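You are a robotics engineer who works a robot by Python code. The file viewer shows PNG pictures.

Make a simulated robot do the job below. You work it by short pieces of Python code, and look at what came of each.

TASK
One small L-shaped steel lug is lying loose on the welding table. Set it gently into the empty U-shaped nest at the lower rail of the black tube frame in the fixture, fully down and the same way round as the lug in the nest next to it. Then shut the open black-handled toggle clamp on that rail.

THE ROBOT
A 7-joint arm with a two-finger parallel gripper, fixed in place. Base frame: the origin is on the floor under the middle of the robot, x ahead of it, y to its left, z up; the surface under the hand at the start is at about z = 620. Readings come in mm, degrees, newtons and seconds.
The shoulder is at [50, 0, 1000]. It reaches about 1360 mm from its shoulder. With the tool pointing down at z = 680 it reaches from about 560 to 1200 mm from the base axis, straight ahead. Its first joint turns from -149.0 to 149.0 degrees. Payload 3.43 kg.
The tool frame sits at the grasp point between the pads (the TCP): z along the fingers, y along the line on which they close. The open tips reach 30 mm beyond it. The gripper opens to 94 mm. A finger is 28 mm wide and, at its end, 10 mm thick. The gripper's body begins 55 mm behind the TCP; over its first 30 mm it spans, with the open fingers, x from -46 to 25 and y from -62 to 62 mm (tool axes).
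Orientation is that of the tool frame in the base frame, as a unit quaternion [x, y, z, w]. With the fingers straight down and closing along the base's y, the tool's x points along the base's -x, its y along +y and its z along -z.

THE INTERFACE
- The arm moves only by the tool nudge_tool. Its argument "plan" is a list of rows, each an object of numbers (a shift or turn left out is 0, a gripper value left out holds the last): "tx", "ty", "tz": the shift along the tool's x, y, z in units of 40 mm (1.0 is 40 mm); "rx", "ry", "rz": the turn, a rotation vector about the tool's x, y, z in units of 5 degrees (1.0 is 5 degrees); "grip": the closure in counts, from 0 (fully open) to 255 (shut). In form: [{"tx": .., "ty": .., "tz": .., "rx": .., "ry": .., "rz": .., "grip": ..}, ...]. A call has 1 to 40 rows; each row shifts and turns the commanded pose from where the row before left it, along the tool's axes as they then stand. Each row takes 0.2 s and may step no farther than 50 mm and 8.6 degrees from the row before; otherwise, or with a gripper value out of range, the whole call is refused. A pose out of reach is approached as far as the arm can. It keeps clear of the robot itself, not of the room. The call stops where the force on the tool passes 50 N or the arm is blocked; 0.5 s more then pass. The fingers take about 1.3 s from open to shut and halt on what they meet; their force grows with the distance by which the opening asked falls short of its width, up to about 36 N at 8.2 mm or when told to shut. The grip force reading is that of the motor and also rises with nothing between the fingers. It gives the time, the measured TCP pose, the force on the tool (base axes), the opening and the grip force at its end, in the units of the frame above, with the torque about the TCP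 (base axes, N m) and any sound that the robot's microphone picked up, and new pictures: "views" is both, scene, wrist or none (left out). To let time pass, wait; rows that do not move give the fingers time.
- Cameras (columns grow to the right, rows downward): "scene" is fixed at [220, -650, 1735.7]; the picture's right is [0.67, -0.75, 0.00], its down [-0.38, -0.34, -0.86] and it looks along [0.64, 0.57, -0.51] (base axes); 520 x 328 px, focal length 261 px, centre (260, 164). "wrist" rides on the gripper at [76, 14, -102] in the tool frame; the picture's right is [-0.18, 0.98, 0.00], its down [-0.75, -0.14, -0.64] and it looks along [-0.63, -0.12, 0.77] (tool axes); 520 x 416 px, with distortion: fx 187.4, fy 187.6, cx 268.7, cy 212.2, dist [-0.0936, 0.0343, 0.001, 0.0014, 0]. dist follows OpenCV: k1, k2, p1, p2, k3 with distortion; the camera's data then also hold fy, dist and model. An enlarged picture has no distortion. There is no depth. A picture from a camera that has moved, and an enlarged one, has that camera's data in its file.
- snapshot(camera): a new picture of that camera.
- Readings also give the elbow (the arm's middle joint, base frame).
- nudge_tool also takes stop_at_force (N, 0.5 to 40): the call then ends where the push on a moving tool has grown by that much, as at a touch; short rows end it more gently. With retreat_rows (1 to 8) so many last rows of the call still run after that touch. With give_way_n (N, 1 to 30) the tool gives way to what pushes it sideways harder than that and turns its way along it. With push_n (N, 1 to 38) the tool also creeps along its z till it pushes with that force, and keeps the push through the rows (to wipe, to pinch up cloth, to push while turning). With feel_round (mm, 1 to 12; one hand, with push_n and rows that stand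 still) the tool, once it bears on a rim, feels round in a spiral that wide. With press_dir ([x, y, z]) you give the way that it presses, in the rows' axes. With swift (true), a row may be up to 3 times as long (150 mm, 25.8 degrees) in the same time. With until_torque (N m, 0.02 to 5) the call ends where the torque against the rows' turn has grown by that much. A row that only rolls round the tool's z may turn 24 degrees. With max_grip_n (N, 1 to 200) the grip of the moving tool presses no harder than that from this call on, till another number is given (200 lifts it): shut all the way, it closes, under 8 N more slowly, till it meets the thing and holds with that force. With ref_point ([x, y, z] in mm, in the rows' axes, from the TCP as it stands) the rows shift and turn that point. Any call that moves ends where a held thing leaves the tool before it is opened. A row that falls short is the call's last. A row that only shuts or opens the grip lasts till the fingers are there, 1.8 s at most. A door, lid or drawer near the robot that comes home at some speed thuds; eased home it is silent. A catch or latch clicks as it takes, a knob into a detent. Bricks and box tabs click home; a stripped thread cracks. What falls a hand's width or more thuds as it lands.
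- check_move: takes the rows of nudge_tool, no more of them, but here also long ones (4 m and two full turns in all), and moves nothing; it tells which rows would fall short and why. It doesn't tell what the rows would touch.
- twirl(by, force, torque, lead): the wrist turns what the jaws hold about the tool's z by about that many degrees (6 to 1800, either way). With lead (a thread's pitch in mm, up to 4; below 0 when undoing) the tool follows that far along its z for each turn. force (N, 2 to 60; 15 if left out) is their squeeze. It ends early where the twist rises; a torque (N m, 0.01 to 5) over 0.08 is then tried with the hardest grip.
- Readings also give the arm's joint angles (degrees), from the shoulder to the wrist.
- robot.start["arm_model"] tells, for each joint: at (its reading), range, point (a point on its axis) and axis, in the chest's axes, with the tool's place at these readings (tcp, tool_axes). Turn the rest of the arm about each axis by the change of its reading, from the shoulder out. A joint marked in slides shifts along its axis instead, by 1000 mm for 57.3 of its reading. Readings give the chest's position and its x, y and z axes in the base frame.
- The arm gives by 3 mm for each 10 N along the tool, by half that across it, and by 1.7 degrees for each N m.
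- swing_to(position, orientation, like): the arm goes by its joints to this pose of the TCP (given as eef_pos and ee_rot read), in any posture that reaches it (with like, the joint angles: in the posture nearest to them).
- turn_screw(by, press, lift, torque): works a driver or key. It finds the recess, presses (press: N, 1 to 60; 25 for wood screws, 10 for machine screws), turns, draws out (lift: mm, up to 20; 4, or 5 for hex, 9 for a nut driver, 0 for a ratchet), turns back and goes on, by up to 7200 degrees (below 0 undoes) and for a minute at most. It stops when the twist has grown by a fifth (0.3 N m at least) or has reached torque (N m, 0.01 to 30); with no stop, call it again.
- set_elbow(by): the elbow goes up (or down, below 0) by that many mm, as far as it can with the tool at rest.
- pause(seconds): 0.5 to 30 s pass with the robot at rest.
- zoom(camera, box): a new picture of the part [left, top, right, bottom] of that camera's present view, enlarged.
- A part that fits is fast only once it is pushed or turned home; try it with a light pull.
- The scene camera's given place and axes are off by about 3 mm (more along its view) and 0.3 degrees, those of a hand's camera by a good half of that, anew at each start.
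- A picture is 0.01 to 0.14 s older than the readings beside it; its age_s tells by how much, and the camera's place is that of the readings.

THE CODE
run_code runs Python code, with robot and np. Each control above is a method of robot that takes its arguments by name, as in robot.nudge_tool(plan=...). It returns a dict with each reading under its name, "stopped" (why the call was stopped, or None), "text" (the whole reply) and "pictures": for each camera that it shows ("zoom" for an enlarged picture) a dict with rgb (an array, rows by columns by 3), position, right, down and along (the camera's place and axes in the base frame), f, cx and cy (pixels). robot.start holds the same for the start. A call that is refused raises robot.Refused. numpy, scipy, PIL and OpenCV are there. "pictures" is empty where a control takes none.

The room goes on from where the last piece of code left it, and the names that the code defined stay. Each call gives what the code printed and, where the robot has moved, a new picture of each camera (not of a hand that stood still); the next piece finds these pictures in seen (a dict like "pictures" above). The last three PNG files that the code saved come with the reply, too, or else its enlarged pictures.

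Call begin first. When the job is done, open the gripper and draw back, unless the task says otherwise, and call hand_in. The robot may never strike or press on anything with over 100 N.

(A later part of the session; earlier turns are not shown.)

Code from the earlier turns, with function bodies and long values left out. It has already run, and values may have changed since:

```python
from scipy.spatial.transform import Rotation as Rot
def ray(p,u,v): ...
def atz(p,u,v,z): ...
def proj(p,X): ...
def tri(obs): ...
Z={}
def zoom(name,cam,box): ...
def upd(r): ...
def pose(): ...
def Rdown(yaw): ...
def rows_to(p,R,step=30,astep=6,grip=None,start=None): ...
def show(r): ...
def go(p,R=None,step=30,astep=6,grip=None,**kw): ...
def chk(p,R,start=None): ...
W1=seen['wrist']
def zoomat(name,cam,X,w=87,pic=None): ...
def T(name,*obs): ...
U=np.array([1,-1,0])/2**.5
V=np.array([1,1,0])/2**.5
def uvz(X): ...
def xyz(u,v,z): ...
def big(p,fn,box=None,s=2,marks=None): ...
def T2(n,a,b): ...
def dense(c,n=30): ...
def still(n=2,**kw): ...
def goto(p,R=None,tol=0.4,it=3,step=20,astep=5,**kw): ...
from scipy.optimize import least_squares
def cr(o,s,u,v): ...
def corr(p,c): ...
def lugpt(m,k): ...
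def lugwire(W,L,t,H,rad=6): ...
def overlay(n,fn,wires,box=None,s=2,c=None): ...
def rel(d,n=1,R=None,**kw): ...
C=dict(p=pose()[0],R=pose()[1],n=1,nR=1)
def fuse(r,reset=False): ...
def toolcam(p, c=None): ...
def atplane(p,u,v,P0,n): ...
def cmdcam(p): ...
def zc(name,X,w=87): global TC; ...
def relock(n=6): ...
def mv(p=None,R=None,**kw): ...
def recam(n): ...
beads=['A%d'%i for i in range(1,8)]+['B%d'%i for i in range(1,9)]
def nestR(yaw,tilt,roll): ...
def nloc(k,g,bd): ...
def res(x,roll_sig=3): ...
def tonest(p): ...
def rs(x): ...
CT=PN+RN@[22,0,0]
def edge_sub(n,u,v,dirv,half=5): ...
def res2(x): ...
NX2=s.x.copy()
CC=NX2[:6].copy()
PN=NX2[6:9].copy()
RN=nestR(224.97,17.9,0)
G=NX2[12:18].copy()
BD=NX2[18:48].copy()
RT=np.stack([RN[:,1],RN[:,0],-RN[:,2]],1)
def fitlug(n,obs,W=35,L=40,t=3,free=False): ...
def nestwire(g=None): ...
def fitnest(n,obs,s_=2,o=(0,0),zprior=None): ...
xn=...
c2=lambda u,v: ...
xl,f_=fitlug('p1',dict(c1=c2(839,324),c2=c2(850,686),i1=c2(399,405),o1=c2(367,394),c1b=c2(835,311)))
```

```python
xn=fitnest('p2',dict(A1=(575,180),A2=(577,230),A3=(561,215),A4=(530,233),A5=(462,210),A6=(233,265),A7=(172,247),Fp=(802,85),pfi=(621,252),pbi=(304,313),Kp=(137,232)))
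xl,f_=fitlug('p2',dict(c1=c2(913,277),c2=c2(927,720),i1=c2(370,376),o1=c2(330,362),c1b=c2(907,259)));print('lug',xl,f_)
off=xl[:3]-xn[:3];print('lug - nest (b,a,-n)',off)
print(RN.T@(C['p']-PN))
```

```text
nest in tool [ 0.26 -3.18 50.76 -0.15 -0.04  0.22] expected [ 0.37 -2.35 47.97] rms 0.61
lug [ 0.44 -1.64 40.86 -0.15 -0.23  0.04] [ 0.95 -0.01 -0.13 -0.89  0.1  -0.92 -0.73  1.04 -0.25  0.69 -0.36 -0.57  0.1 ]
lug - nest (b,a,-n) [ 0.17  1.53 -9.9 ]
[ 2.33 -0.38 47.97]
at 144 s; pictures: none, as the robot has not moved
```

```python
mv(d=RN@[-0.6,0,-1],step=2,stop_at_force=3,learn=False)
mv(d=RN@[0,0,-4],step=1,stop_at_force=3,learn=False);show(still(3))
zoom('p3','wrist',[235,125,325,197])
big('p3','b.png',None,2)
```

```text
t 144.8 pos [1114.2, 223.8, 1032.0] z [ 0.22  0.21 -0.95] -x [-0.71  0.7  -0.  ] F [0.5, 0.7, -0.6] T [-0.01, 0.02, 0.01] w 2.0 gf 36.5 J [-10.1, 102.1, 16.1, 16.1, 9.9, -87.4, -124.4] stop None
t 146.1 pos [1115.2, 223.8, 1027.7] z [ 0.22  0.21 -0.95] -x [-0.71  0.7  -0.  ] F [-0.4, -0.7, -0.7] T [0.01, 0.0, -0.02] w 2.0 gf 35.9 J [-10.1, 101.9, 16.1, 16.1, 9.9, -87.2, -124.4] stop None
t 146.8 pos [1115.2, 223.7, 1027.8] z [ 0.22  0.21 -0.95] -x [-0.71  0.7  -0.  ] F [0.1, -0.3, 0.1] T [0.02, 0.0, -0.01] w 2.0 gf 35.7 J [-10.1, 101.9, 16.1, 16.1, 9.9, -87.2, -124.4] stop None
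at 147 s; pictures: scene, wrist, b.png
```

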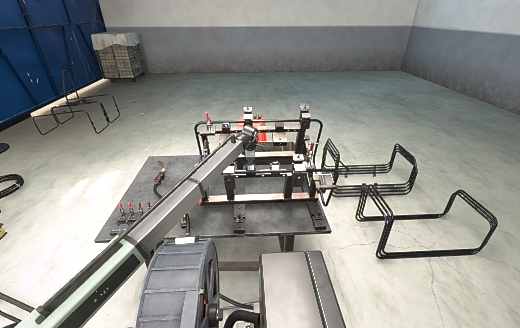

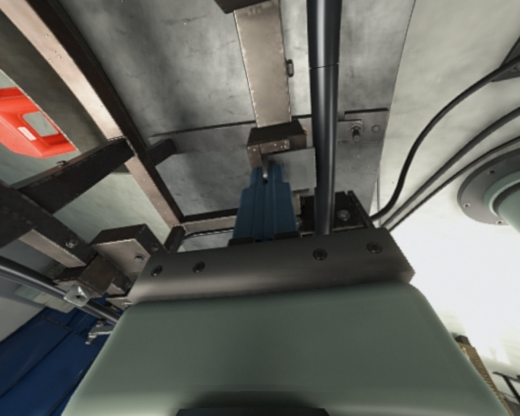

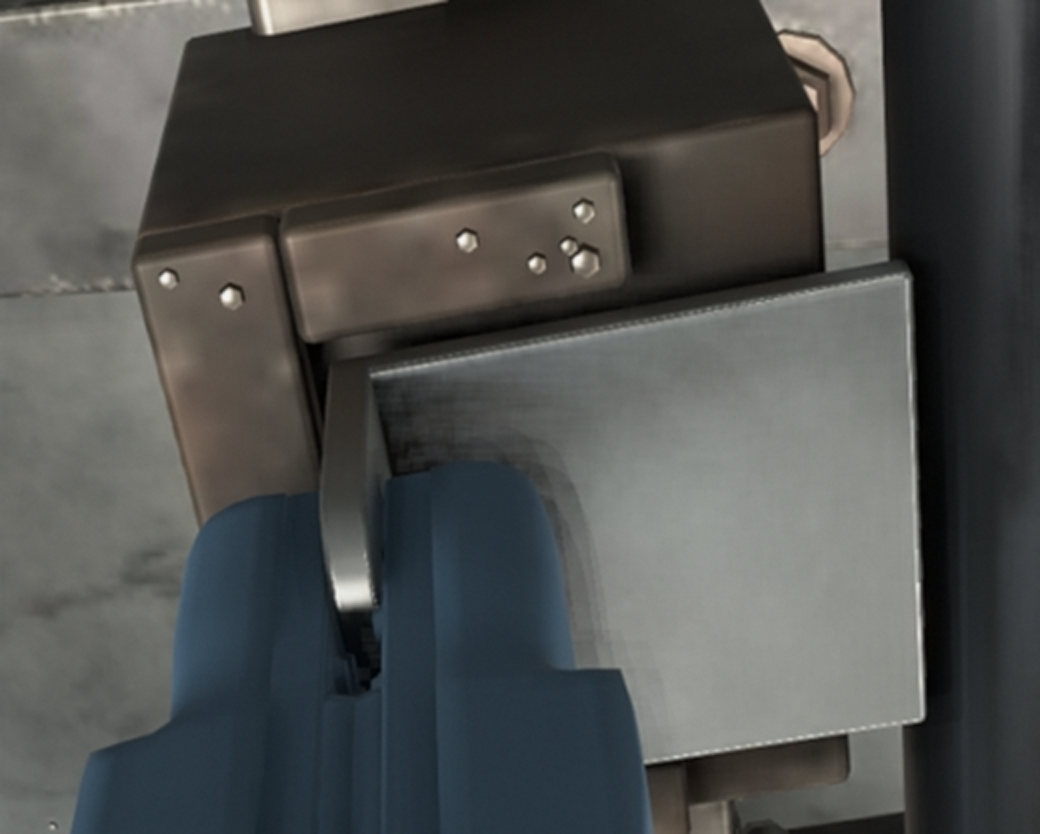

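```python
xn=fitnest('p3',dict(A1=(584,211),A2=(585,261),A3=(569,246),A4=(537,264),A5=(468,241),A6=(231,296),A7=(168,279),Fp=(816,109),pfi=(630,283),pbi=(304,345),Kp=(132,262)))
off=xl[:3]-xn[:3];print('lug - nest (b,a,-n)',off)
mv(d=RN@[-0.5,0,-0.5],step=2,stop_at_force=3,learn=False,quiet=True)
for i in range(9):
    r=mv(d=RN@[0,0,-0.8],step=1,learn=False,quiet=True)
    r=upd(robot.pause(seconds=0.6));F=RN.T@np.array(r['contact_force'])
    print(i,RN.T@(C['p']-PN),RN.T@(np.array(r['eef_pos'])-PN),'F(a,b,n)',F,'T',RN.T@np.array(r['ft_torque']))
    if np.linalg.norm(F)>3: break
zoom('p4','wrist',[235,125,325,197])
big('p4','b.png',None,2)
```

```text
nest in tool [ 0.17 -3.02 45.16 -0.12  0.04  0.26] expected [ 0.37 -1.75 42.97] rms 0.67
lug - nest (b,a,-n) [ 0.27  1.38 -4.3 ]
0 [ 1.23 -0.38 41.67] [ 1.23 -1.47 41.94] F(a,b,n) [ 0.12 -0.21 -0.59] T [-0.04 -0.01 -0.02]
1 [ 1.23 -0.38 40.87] [ 2.51  0.44 42.78] F(a,b,n) [-0.12 -0.14 -0.56] T [-0.01 -0.02 -0.  ]
2 [ 1.23 -0.38 40.07] [ 0.77 -0.97 41.27] F(a,b,n) [-0.15  0.42  0.48] T [ 0.02  0.01 -0.03]
3 [ 1.23 -0.38 39.27] [ 1.3  -1.04 39.87] F(a,b,n) [ 0.04 -0.   -1.04] T [-0.02  0.02 -0.01]
4 [ 1.23 -0.38 38.47] [ 1.23 -0.97 39.85] F(a,b,n) [-0.45  0.85 -0.46] T [-0.   -0.02 -0.01]
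5 [ 1.23 -0.38 37.67] [ 0.24 -1.47 39.  ] F(a,b,n) [-0.29  0.64 -0.72] T [-0.03  0.01  0.01]
6 [ 1.23 -0.38 36.87] [ 1.76 -1.18 38.44] F(a,b,n) [-0.21 -0.28  2.03] T [-0.03 -0.04  0.01]
7 [ 1.23 -0.38 36.07] [ 1.43 -1.11 38.33] F(a,b,n) [ 1.11 -0.56  3.93] T [-0.01  0.01 -0.03]
at 158 s; pictures: scene, wrist, b.png
```

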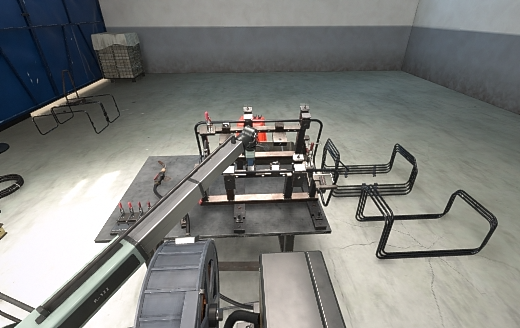

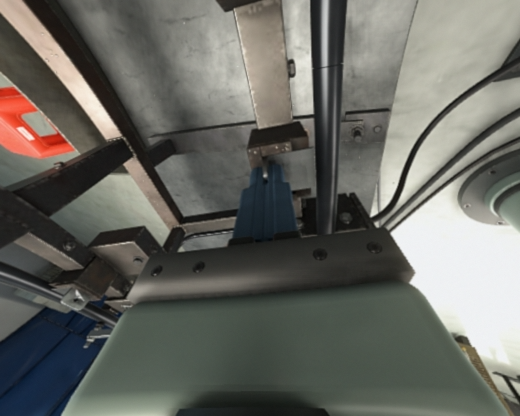

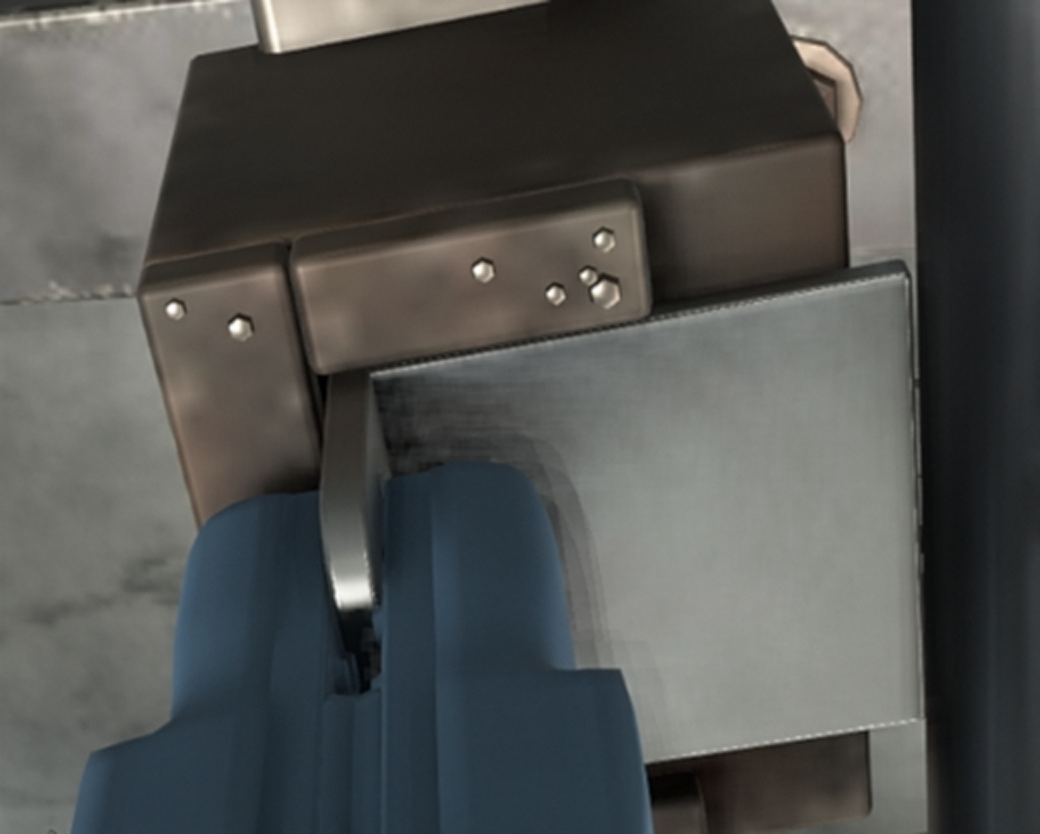

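```python
xn=fitnest('p4',dict(A1=(604,240),A2=(605,291),A3=(588,276),A4=(556,294),A5=(484,270),A6=(240,327),A7=(176,309),Fp=(843,137),pfi=(652,313),pbi=(316,377),Kp=(137,293)))
off=xl[:3]-xn[:3];print('lug - nest (b,a,-n)',off)
assert abs(off[2])<2.2
mv(d=RN@[0,0,0.7],step=1,learn=False)
r=upd(robot.nudge_tool(plan=[dict(grip=238)]));show(r)
r=upd(robot.nudge_tool(plan=[dict(grip=205)]));show(r)
r=still(3);zoom('p5','wrist',[235,125,325,197])
mv(d=RN@[0,0,30],step=4)
mv(PN+RN@[12,-22,110],RT,step=10);zc('p6',CT,100)
big('p5','a.png',None,2);big('p6','b.png',None,2)
```

```text
nest in tool [ 0.02 -2.12 39.81 -0.13 -0.01  0.27] expected [ 0.37 -1.25 36.07] rms 0.75
lug - nest (b,a,-n) [0.42 0.48 1.05]
t 158.4 pos [1116.5, 226.2, 1023.3] z [ 0.22  0.21 -0.95] -x [-0.71  0.7  -0.  ] F [-1.8, -1.1, 2.1] T [0.01, 0.05, 0.02] w 2.0 gf 35.7 J [-10.1, 101.6, 16.1, 16.1, 9.9, -87.0, -124.4] stop None
t 159.2 pos [1117.1, 226.3, 1021.1] z [ 0.22  0.22 -0.95] -x [-0.71  0.7  -0.  ] F [-0.6, 0.3, 0.3] T [-0.05, -0.01, 0.02] w 5.7 gf 0.1 J [-10.1, 101.5, 16.0, 16.0, 10.2, -86.5, -124.5] stop None
t 160.0 pos [1117.1, 226.3, 1021.1] z [ 0.22  0.22 -0.95] -x [-0.71  0.7  -0.  ] F [0.1, 1.3, -0.9] T [0.02, 0.0, 0.02] w 18.6 gf 0.0 J [-10.1, 101.5, 16.0, 16.0, 10.2, -86.5, -124.5] stop None
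t 162.8 pos [1108.7, 219.7, 1049.6] z [ 0.22  0.22 -0.95] -x [-0.71  0.7  -0.  ] F [0.0, 0.2, 0.3] T [0.02, 0.01, -0.04] w 18.6 gf 0.1 J [-9.8, 103.1, 16.0, 16.0, 10.2, -88.1, -124.4] stop None
t 164.3 pos [1076.7, 218.9, 1089.1] z [ 0.22  0.22 -0.95] -x [-0.71  0.7  -0.  ] F [-0.7, 0.3, -0.1] T [0.01, -0.02, 0.02] w 18.6 gf 0.0 J [-10.1, 105.6, 15.4, 15.4, 10.1, -90.5, -123.7] stop None
at 164 s; pictures: scene, wrist, a.png, b.png
```

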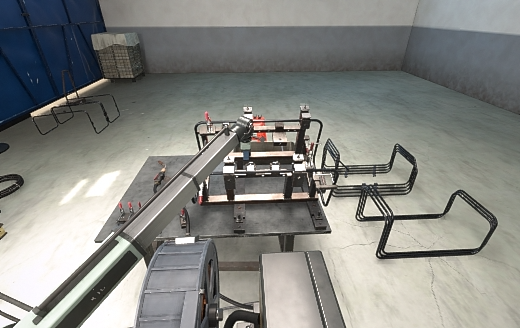

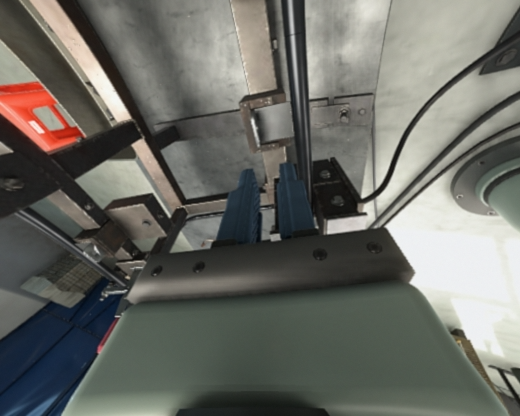

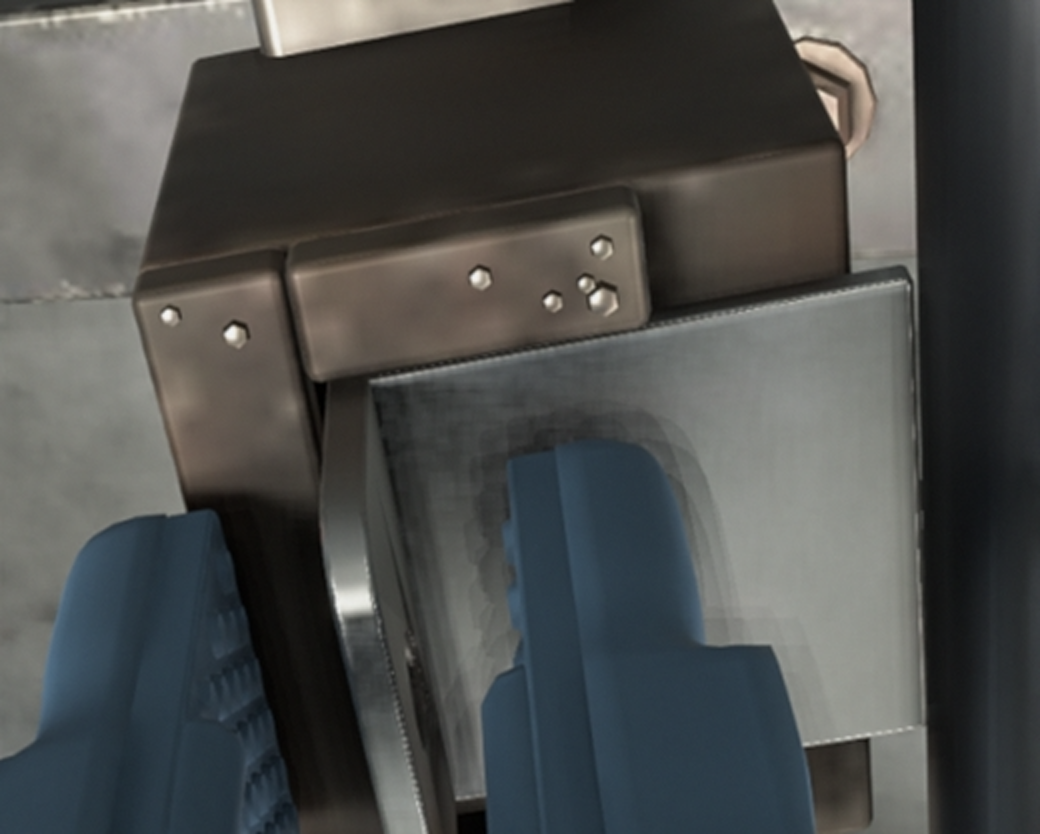

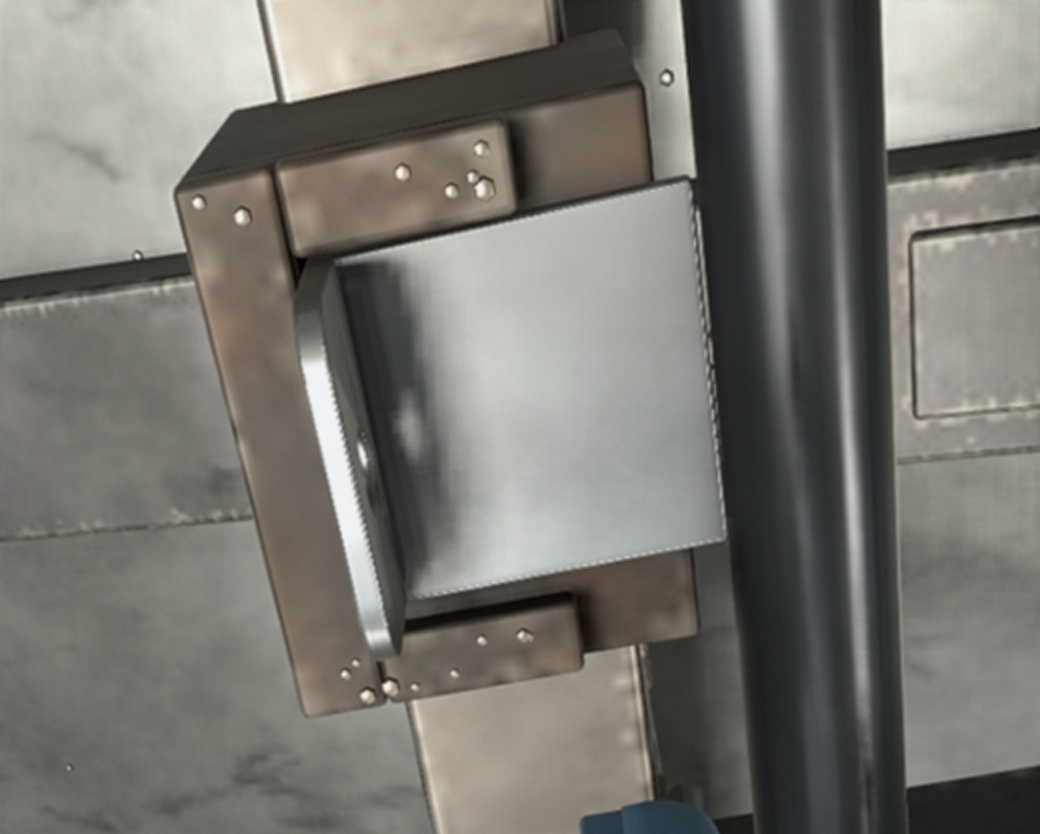

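```python
mv(xyz(-20,-40,1140),Rdown(120),astep=4,grip=255)
chk(xyz(-90,20,1150),Rdown(45))
mv(xyz(-90,20,1150),Rdown(45),astep=4)
CL=xyz(-245,30,1030)
zc('k1',CL,190)
zoom('s_k1','scene',[180,120,250,185])
big('k1','a.png',None,2)
```

```text
t 166.0 pos [1095.9, 231.7, 1140.3] z [ 0.    0.01 -1.  ] -x [-0.5   0.87  0.01] F [0.2, 0.6, 0.7] T [0.01, -0.01, 0.0] w 0.3 gf 28.4 J [-12.4, 107.7, 17.8, 17.8, 0.2, -107.5, -107.5] stop None
every row is in reach
t 170.3 pos [1088.2, 322.5, 1149.7] z [-0.  0. -1.] -x [ 0.71  0.71 -0.  ] F [0.1, 0.3, 0.0] T [0.02, -0.01, 0.0] w 0.3 gf 27.7 J [-17.3, 107.8, 18.4, 18.4, -0.1, -108.1, -27.9] stop None
at 170 s; pictures: scene, wrist, a.png
```

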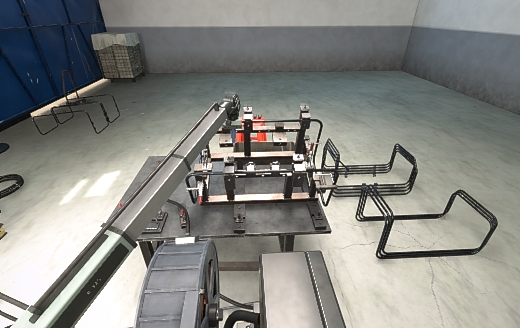

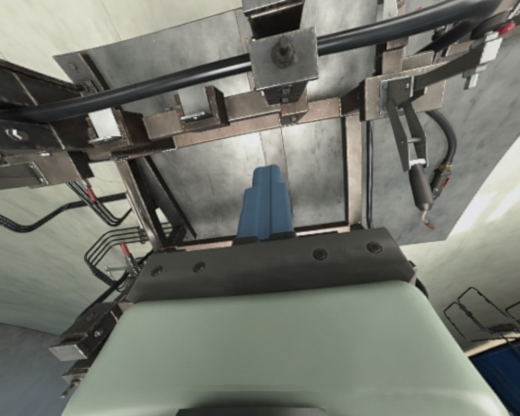

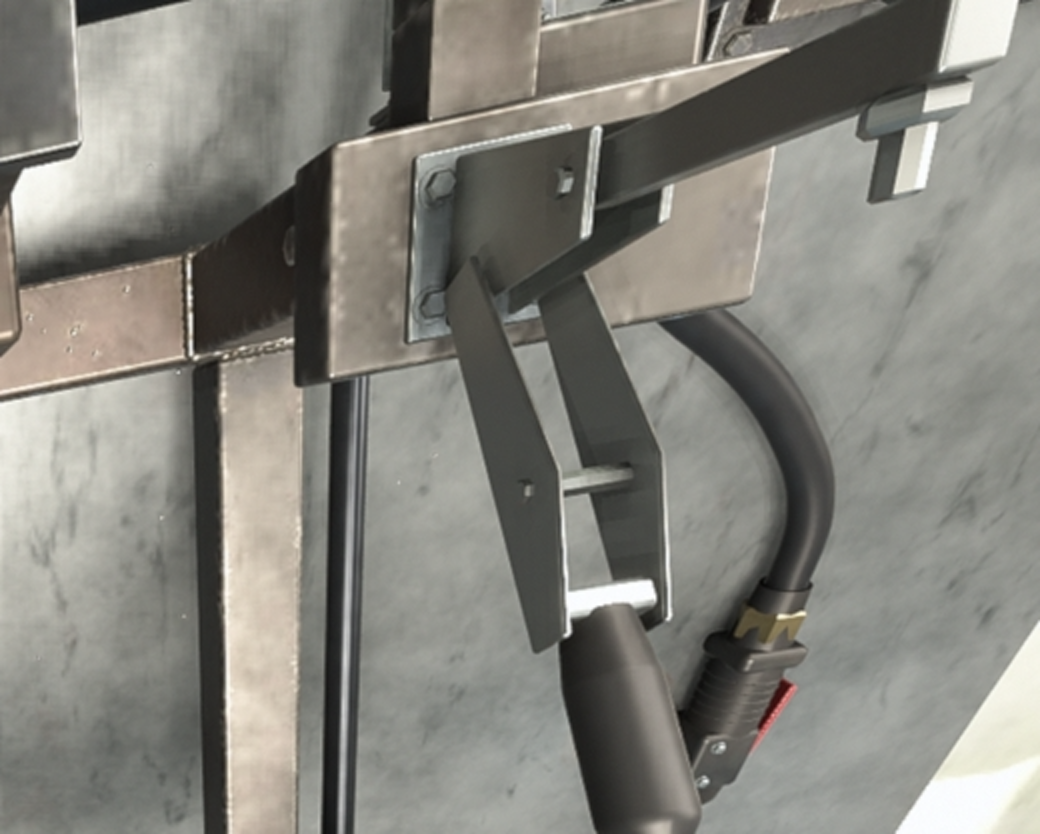

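```python
zc('k1w',xyz(-245,50,1040),240)
Rside=Rot.from_rotvec(np.radians(25)*V*(-1 if (Rot.from_rotvec(V*.3).apply([0,0,-1.])@U)>0 else 1)).as_matrix()@Rdown(135)
print(Rside[:,2]@U)
chk(xyz(-70,70,1130),Rside)
mv(xyz(-70,55,1135),Rdown(100),astep=4)
zc('k2',xyz(-245,50,1040),240)
big('k1w','a.png',None,2);big('k2','b.png',None,2)
```

```text
-0.4226182617406994
would fall short: row 3, 4 (row 3: joint 3, 4 at its end (1 is at the shoulder); short by 12.0 mm and 16.0 degrees; no clear posture reaches the last pose from here)
t 173.8 pos [1125.7, 332.0, 1133.4] z [ 0.01 -0.01 -1.  ] -x [-0.17  0.98 -0.01] F [-0.4, -0.3, 0.1] T [-0.02, -0.01, 0.0] w 0.3 gf 27.7 J [-17.2, 106.6, 19.3, 19.3, -0.4, -106.4, -82.8] stop None
at 174 s; pictures: scene, wrist, a.png, b.png
```

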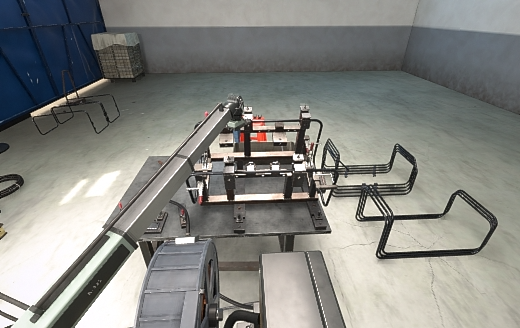

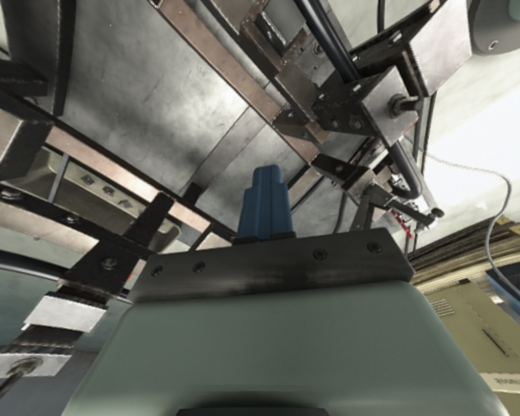

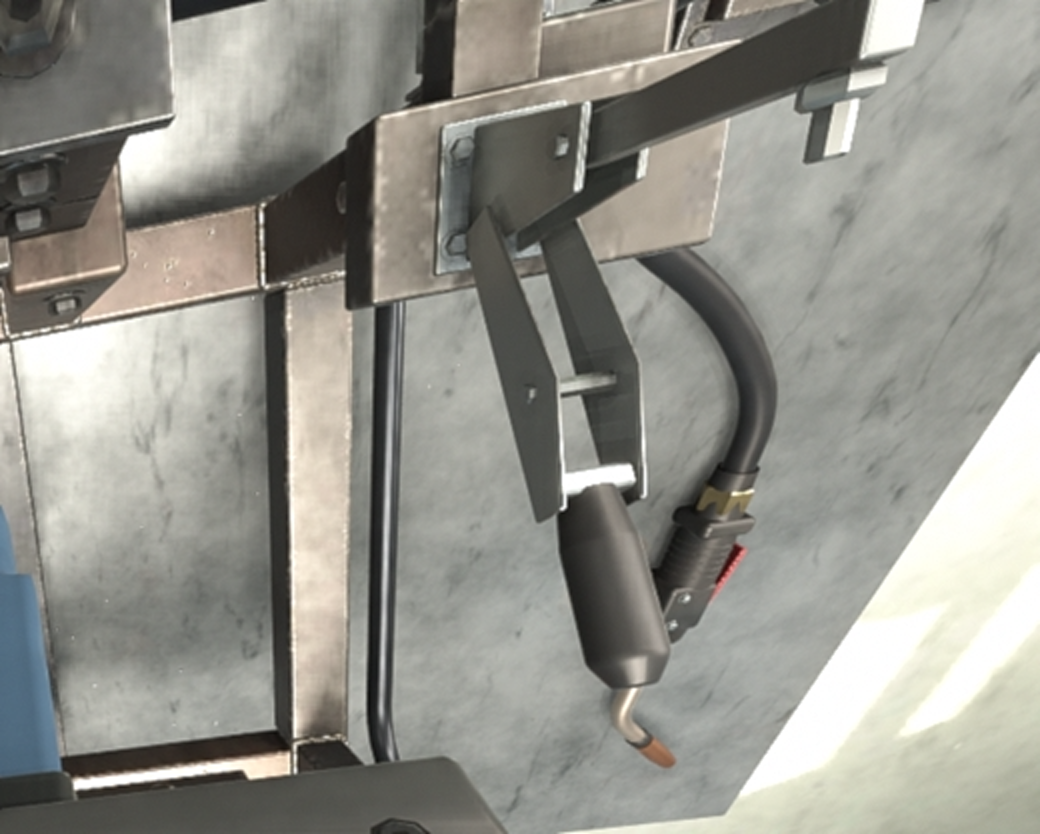

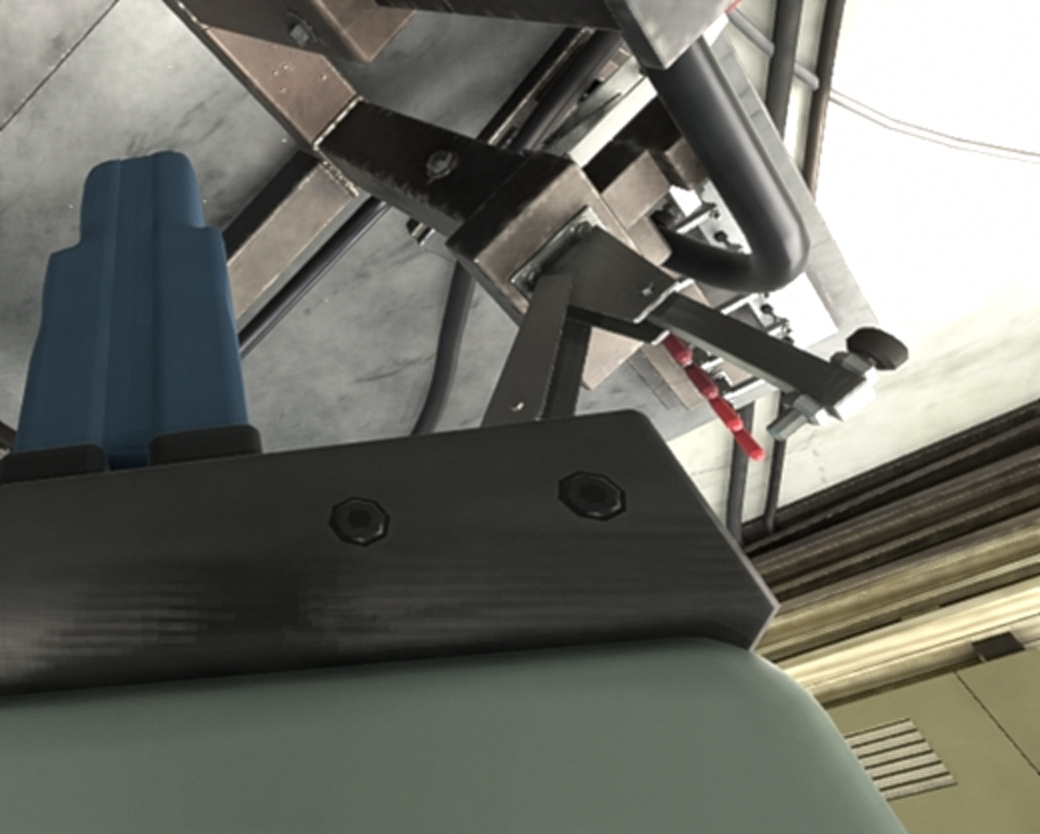

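```python
Z['k2']=Z['k2_raw']
mv(xyz(-150,20,1150),Rdown(55),astep=4)
relock(6)
zc('k3',xyz(-245,50,1040),240)
def TT(name,*obs):
    X,e=tri([(corr(n,CC),u,v) for n,u,v in obs]);print(name,X,e,'uvz',uvz(X));return X
h=lambda n,u,v:(n,u/2-.25,v/2-.25)
TT('arm pivot +u',h('k1',562,181),h('k2',647,293),('c1',384,129))
TT('handle pin +u',h('k1',526,490),h('k2',517,407),('c1',353,233))
TT('handle tip',h('k1w',636,680),('c1',410,370),('w_cl',398,343))
TT('plate corner front',h('k1',331,143),h('k2',578,165),('w_cl',86,170))
TT('plate corner back',h('k1',329,381),('w_cl',140,220))
TT('handle plate low corner',h('k1',474,257),h('k2',571,277),('c1',326,138))
TT('handle plate low corner2',h('k1',447,293),h('k2',538,277),('c1',305,146))
TT('spindle end',h('k1',897,200),h('k2',772,433))
big('k3','a.png',None,2);big('c1','b.png',None,2)
```

```text
t 176.6 pos [1046.2, 366.4, 1149.9] z [ 0.  0. -1.] -x [0.57 0.82 0.  ] F [0.0, -0.2, 0.4] T [0.02, 0.02, 0.01] w 0.3 gf 28.4 J [-20.1, 108.2, 17.7, 17.7, 0.1, -108.1, -34.8] stop None
C [1045.99  365.44 1149.74] [-150.23   20.1  1149.74] [0.57 0.82 0.  ] [ 0.  0. -1.]
arm pivot +u [ 954.01  412.57 1016.24] [0.84 2.05 1.4 ] uvz [-248.59  -11.61 1016.24]
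handle pin +u [ 994.72  449.04 1036.16] [0.58 1.11 0.65] uvz [-245.59   42.96 1036.16]
handle tip [1028.21  496.31 1094.25] [0.39 2.08 1.82] uvz [-255.34  100.08 1094.25]
plate corner front [965.81 386.9  968.74] [1.69 2.28 2.71] uvz [-222.09  -21.42  968.74]
plate corner back [1001.05  421.02  982.29] [1.93 1.93] uvz [-221.3    27.62  982.29]
handle plate low corner [965.97 423.27 992.26] [0.81 0.97 0.69] uvz [-247.7     4.41  992.26]
handle plate low corner2 [972.36 429.93 983.2 ] [0.39 0.37 0.31] uvz [-247.88   13.64  983.2 ]
spindle end [ 948.39  416.34 1082.49] [0.18 0.18] uvz [-255.23  -12.92 1082.49]
at 181 s; pictures: scene, wrist, a.png, b.png
```

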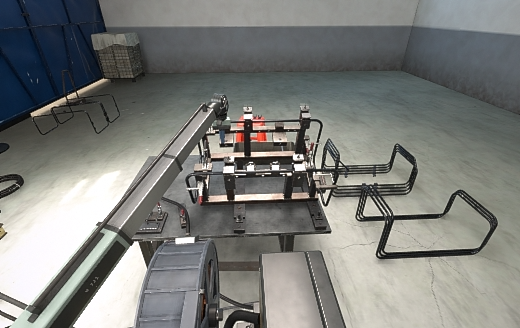

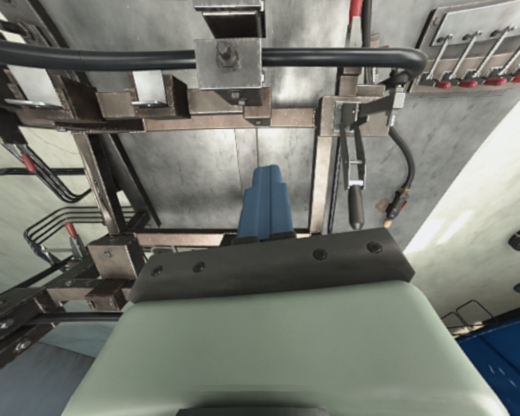

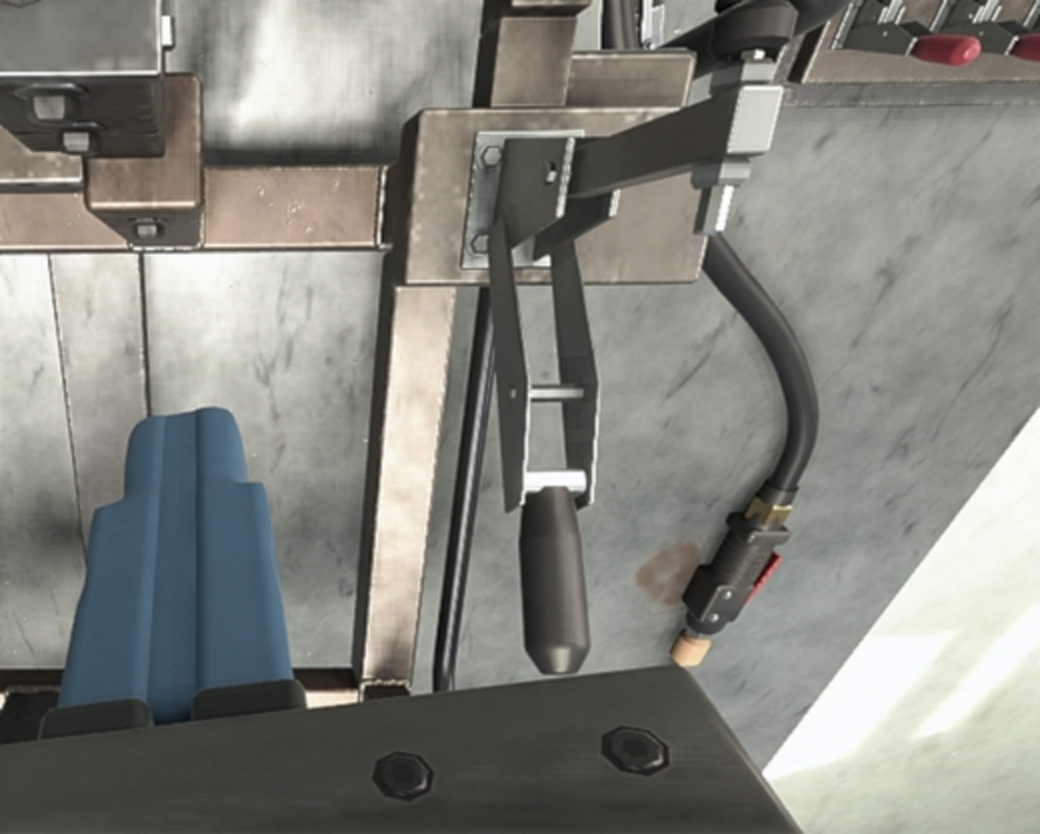

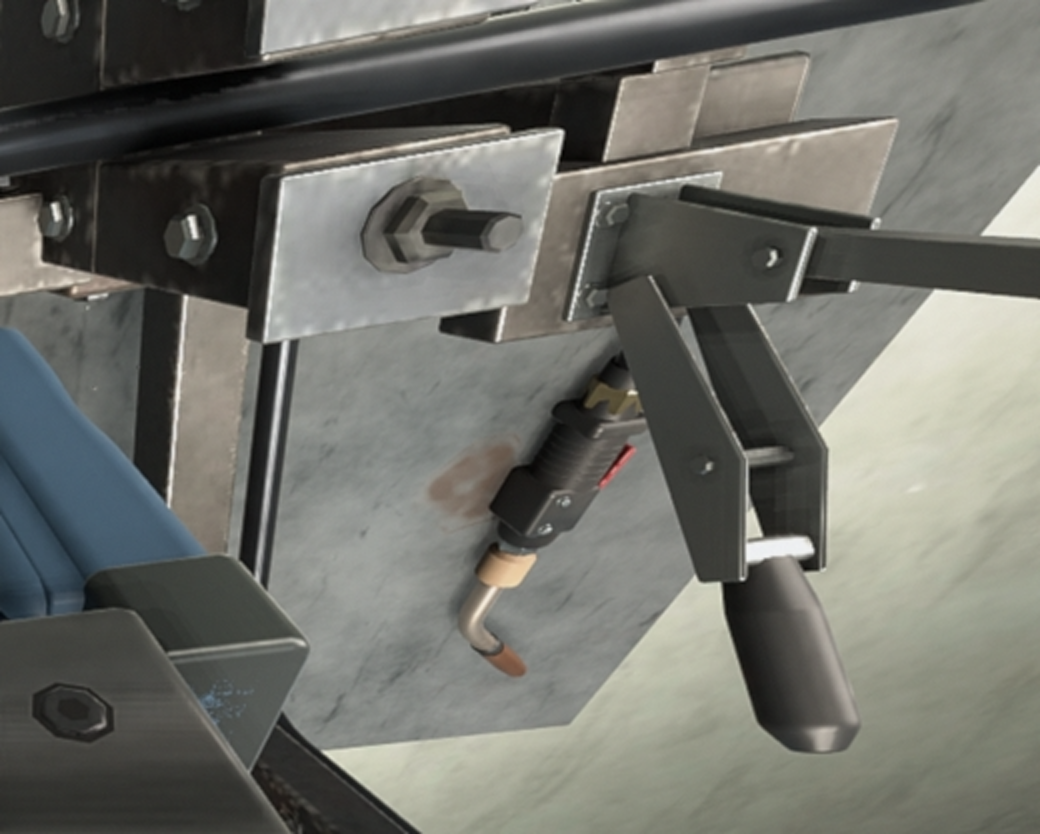

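```python
TT('arm pivot +u',h('k1',562,181),h('k2',647,293),('c1',384,129),h('k3',550,172))
TT('handle pin +u',h('k1',526,490),h('k2',517,407),('c1',353,233),h('k3',513,394))
TT('handle tip',h('k1w',636,676),('c1',411,369),h('k3',558,664))
TT('handle root',h('k1w',590,498),('c1',381,284),h('k3',549,497))
TT('plate low corner',h('k1',474,257),h('k2',571,277),('c1',326,138),h('k3',497,214))
TT('plate top corner +u',h('k1',558,472),('c1',372,226),h('k3',528,383))
TT('plate top corner -u',h('k1',662,452),('c1',413,224),h('k3',598,380))
TT('plate end corner +u',h('k1',535,653),('c1',350,290),h('k3',506,513))
TT('plate end corner +u f',h('k1',566,636),('c1',372,290),h('k3',523,501))
for nm,u,v in (('L',520,550),('R',582,550),('L',524,640),('R',591,640)):
    print(nm,uvz(atplane(corr('k3',CC),u/2,v/2,xyz(0,100,1094),(V*np.cos(np.radians(40))-np.array([0,0,np.sin(np.radians(40))])))))
zoom('s_red','scene',[290,130,334,180])
big(W1,'a.png',[50,150,190,290],6)
big('s_red','b.png',None,2)
```

```text
arm pivot +u [ 954.36  411.67 1016.92] [0.69 2.18 1.42 0.76] uvz [-247.7   -12.   1016.92]
handle pin +u [ 994.72  448.72 1036.28] [0.51 1.2  0.6  0.4 ] uvz [-245.37   42.74 1036.28]
handle tip [1027.53  495.51 1092.97] [0.91 1.08 0.55] uvz [-255.25   99.02 1092.97]
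handle root [1004.18  473.42 1055.41] [0.39 0.17 0.5 ] uvz [-256.14   66.89 1055.41]
plate low corner [967.2  420.79 994.59] [0.92 1.47 1.25 1.52] uvz [-245.07    3.53  994.59]
plate top corner +u [ 988.94  447.41 1038.59] [1.16 1.46 0.81] uvz [-248.52   37.72 1038.59]
plate top corner -u [ 975.21  459.57 1041.17] [0.82 0.24 0.63] uvz [-266.83   36.62 1041.17]
plate end corner +u [1016.06  471.93 1051.93] [0.67 0.68 0.37] uvz [-246.69   74.23 1051.93]
plate end corner +u f [1010.17  465.54 1060.14] [0.82 0.05 0.83] uvz [-246.33   65.55 1060.14]
L [-246.62   77.41 1067.08]
R [-264.95   77.53 1067.22]
L [-245.59   94.68 1087.66]
R [-264.99   94.79 1087.79]
at 181 s; pictures: a.png, b.png
```

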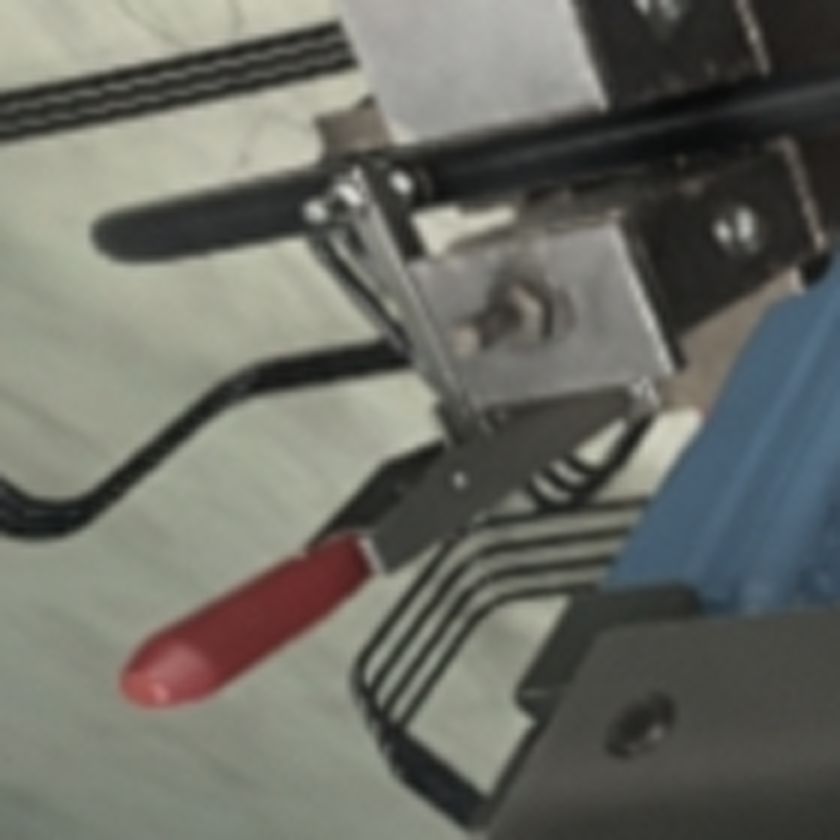

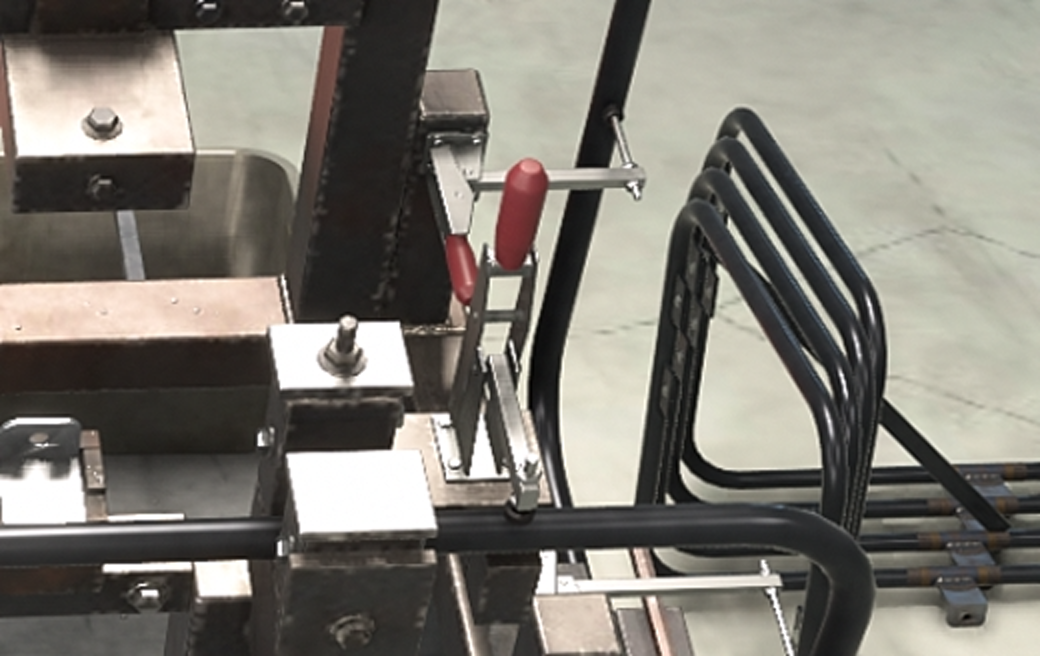

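```python
w6=lambda u,v:(W1,*cr((50,150),6,u,v))
t1=TT('red tip',w6(143,692),h('s_red',530,166));t2=TT('red root',w6(350,558),h('s_red',511,262));t3=TT('red pin',w6(461,479),h('s_red',480,315))
d=uvz(t1)-uvz(t2);print(np.degrees(np.arctan2(d[1],d[2])))
UH=-255.7;PV=np.array([12.,991.]);LH=134.;RH=9.7
print('open angle',np.degrees(np.arctan2(99-PV[0],1093-PV[1])),np.hypot(99-PV[0],1093-PV[1]),np.degrees(np.arctan2(99-66.9,1093-1055.4)))
def Rtau(tau):
    R=Rdown(45);zt=np.sin(np.radians(tau))*V-np.cos(np.radians(tau))*np.array([0,0,1.]);y=R[:,1];return np.stack([np.cross(y,zt),y,zt],1)
def pushpose(th,tau=8,back=0,depth=20):
    t=np.radians(th);k=np.radians(tau)
    dd=np.array([np.sin(t),np.cos(t)]);nn=np.array([np.cos(t),-np.sin(t)])
    up=np.array([-np.sin(k),np.cos(k)]);nf=np.array([np.cos(k),np.sin(k)])
    if th>-tau: E=PV+(LH-8)*dd+RH*nf-(depth-8)*up
    else: E=PV+(LH-depth)*dd+RH*nn
    P=E+(14+back)*nf+30*up
    return xyz(UH,P[0],P[1]),Rtau(tau)
for th in (40,20,0,-8,-18,-22): print(th,uvz(pushpose(th)[0]))
P0,Rp=pushpose(40.5,back=10,depth=24)
Pup=P0+[0,0,45]
print(P0,Pup,uvz(P0))
rows=rows_to(xyz(-170,90,1160),Rp,150,25,start=(C['p'],C['R']))+rows_to(Pup,Rp,150,25,start=(xyz(-170,90,1160),Rp))+rows_to(P0,Rp,150,25,start=(Pup,Rp))
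prev=P0
for th in (30,15,0,-10,-22):
    q=pushpose(th,depth=24)[0];rows+=rows_to(q,Rp,150,25,start=(prev,Rp));prev=q
print(robot.check_move(plan=rows)['text'])
for q in (xyz(-170,90,1160),Pup,P0): print(np.linalg.norm(q-200*Rp[:,2]-[50,0,1000]))
```

```text
red tip [1357.93  -13.85 1120.73] [2.68 2.68] uvz [ 338.55  -27.52 1120.73]
red root [1370.68   -3.59 1068.76] [3.71 3.71] uvz [ 340.3   -11.25 1068.76]
red pin [1367.33    6.72 1039.21] [2.2 2.2] uvz [ 330.66   -6.33 1039.21]
-17.387066094230985
open angle 40.46222749209335 134.06341782902598 40.488161396769215
40 [-255.7   113.96 1108.64]
20 [-255.7    76.06 1130.52]
0 [-255.7    32.96 1138.12]
-8 [-255.7    15.43 1136.9 ]
-18 [-255.7    -4.31 1134.07]
-22 [-255.7   -12.02 1131.99]
[1045.76  514.38 1105.37] [1045.76  514.38 1150.37] [-255.7   125.25 1105.37]
every row is in reach
1148.5886288888803
1148.410462906418
1135.567660971311
at 181 s; pictures: scene, wrist
```

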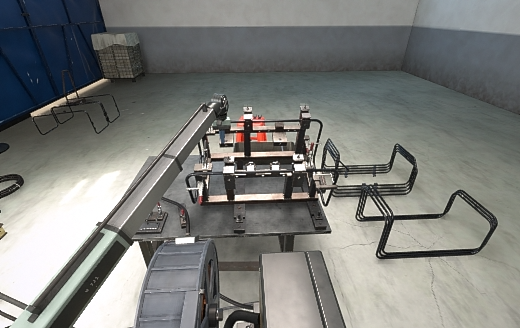

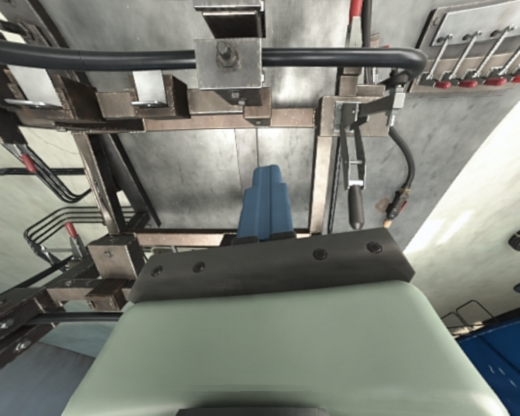

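```python
mv(xyz(-170,90,1158),Rp,step=15,astep=3)
mv(Pup,Rp,step=15)
zc('h0',xyz(UH,85,1080),140)
mv(P0,Rp,step=4,stop_at_force=4);show(still(3))
zc('h1',xyz(UH,85,1080),160)
zoom('s_h1','scene',[180,120,240,185])
```

```text
t 182.4 pos [1081.1, 429.8, 1158.9] z [ 0.1   0.1  -0.99] -x [0.7  0.7  0.14] F [1.0, -0.8, -0.5] T [0.04, -0.03, 0.04] w 0.3 gf 27.8 J [-22.0, 108.1, 18.6, 18.6, 3.0, -100.8, -22.5] stop None
t 184.2 pos [1046.1, 514.1, 1151.1] z [ 0.1   0.1  -0.99] -x [0.7  0.7  0.14] F [1.4, -0.3, -1.4] T [0.02, -0.01, -0.04] w 0.3 gf 28.0 J [-26.9, 107.7, 18.6, 18.6, 2.3, -100.2, -17.5] stop None
t 187.0 pos [1046.3, 513.3, 1104.9] z [ 0.1   0.1  -0.99] -x [0.7  0.7  0.14] F [-0.1, 0.2, -0.3] T [-0.01, -0.02, -0.01] w 0.3 gf 27.7 J [-26.9, 105.4, 18.2, 18.2, 2.4, -97.9, -17.6] stop None
t 187.7 pos [1046.3, 513.3, 1105.4] z [ 0.1   0.1  -0.99] -x [0.7  0.7  0.14] F [-0.2, 0.4, -0.7] T [0.0, -0.01, -0.01] w 0.3 gf 28.6 J [-26.9, 105.5, 18.2, 18.2, 2.4, -97.9, -17.6] stop None
at 188 s; pictures: scene, wrist, 274_zoom.png, 277_zoom.png, 278_zoom.png
```

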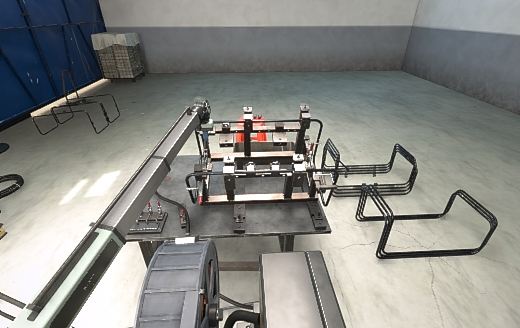

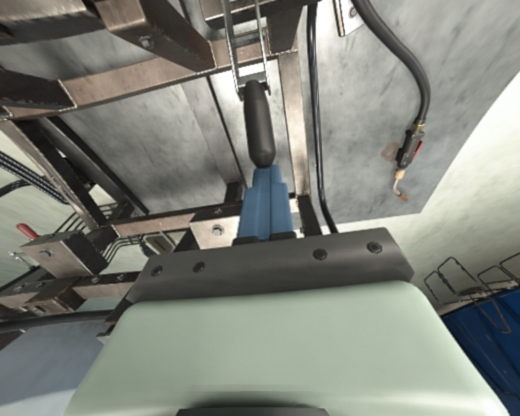

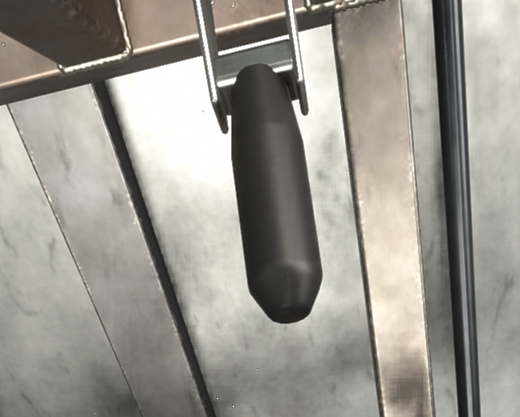

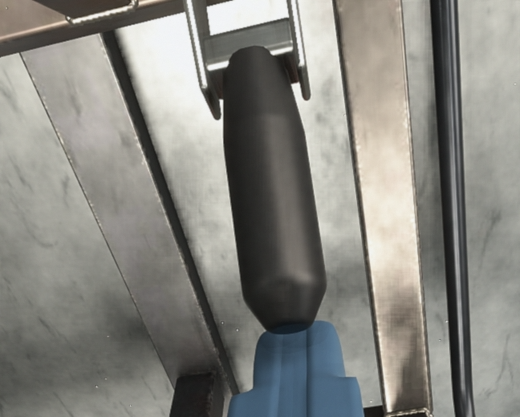

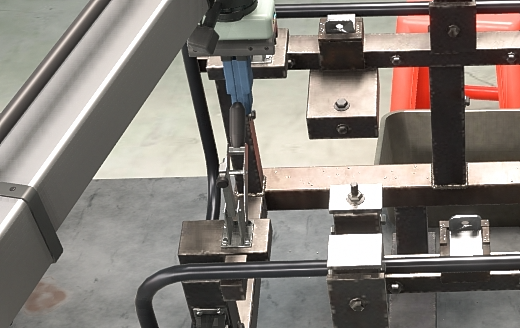

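```python
TT('tip',('h0',291,313),('h1',290,326),h('k1w',636,676),('c1',411,369))
def arc(ths,stop=15,depth=24):
    rows=[];prev=C['p'].copy()
    for th in ths:
        q=pushpose(th,depth=depth)[0];rows+=rows_to(q,Rp,50,8,start=(prev,C['R']));prev=q
    for r_ in rows:
        for k in ('rx','ry','rz'): r_[k]=0.
    r=upd(robot.nudge_tool(plan=rows,stop_at_force=stop))
    if r['stopped']: C['p']=pose()[0];C['n']=1
    else: C['p']=prev
    F=np.array(r['contact_force']);print(ths[-1],'uvz',uvz(r['eef_pos']),'F',np.array([F@U,F@V,F[2]]),'T',r['ft_torque'],r['stopped'],[l for l in r['text'].split('\n') if 'sound' in l or 'click' in l or 'hear' in l])
    return r
mv(pushpose(40.5,depth=24)[0],C['R'],step=2,stop_at_force=10,learn=False)
for a0 in (40,34,28):
    r=arc([a0-2,a0-4,a0-6])
    if r['stopped']: break
zoom('h2','wrist',[190,70,350,198])
zoom('s_h2','scene',[180,120,240,185])
```

```text
tip [1028.1   499.26 1091.81] [0.94 1.54 0.45 1.95] uvz [-257.49  102.08 1091.81]
t 189.1 pos [1040.2, 507.5, 1103.6] z [ 0.1   0.1  -0.99] -x [0.7  0.7  0.14] F [2.0, 2.0, 1.0] T [0.02, -0.01, -0.01] w 0.3 gf 28.3 J [-26.7, 105.5, 18.0, 18.0, 2.4, -97.9, -17.8] stop None
34 uvz [-254.91  104.3  1112.4 ] F [-1.06 -0.07  0.3 ] T [0.0, 0.03, -0.01] None []
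28 uvz [-256.11   92.91 1117.9 ] F [0.14 0.71 0.2 ] T [-0.03, 0.02, 0.0] None []
22 uvz [-256.18   80.96 1124.8 ] F [0.92 1.06 0.2 ] T [0.02, -0.02, 0.01] None []
at 192 s; pictures: scene, wrist, 284_zoom.png, 285_zoom.png
```

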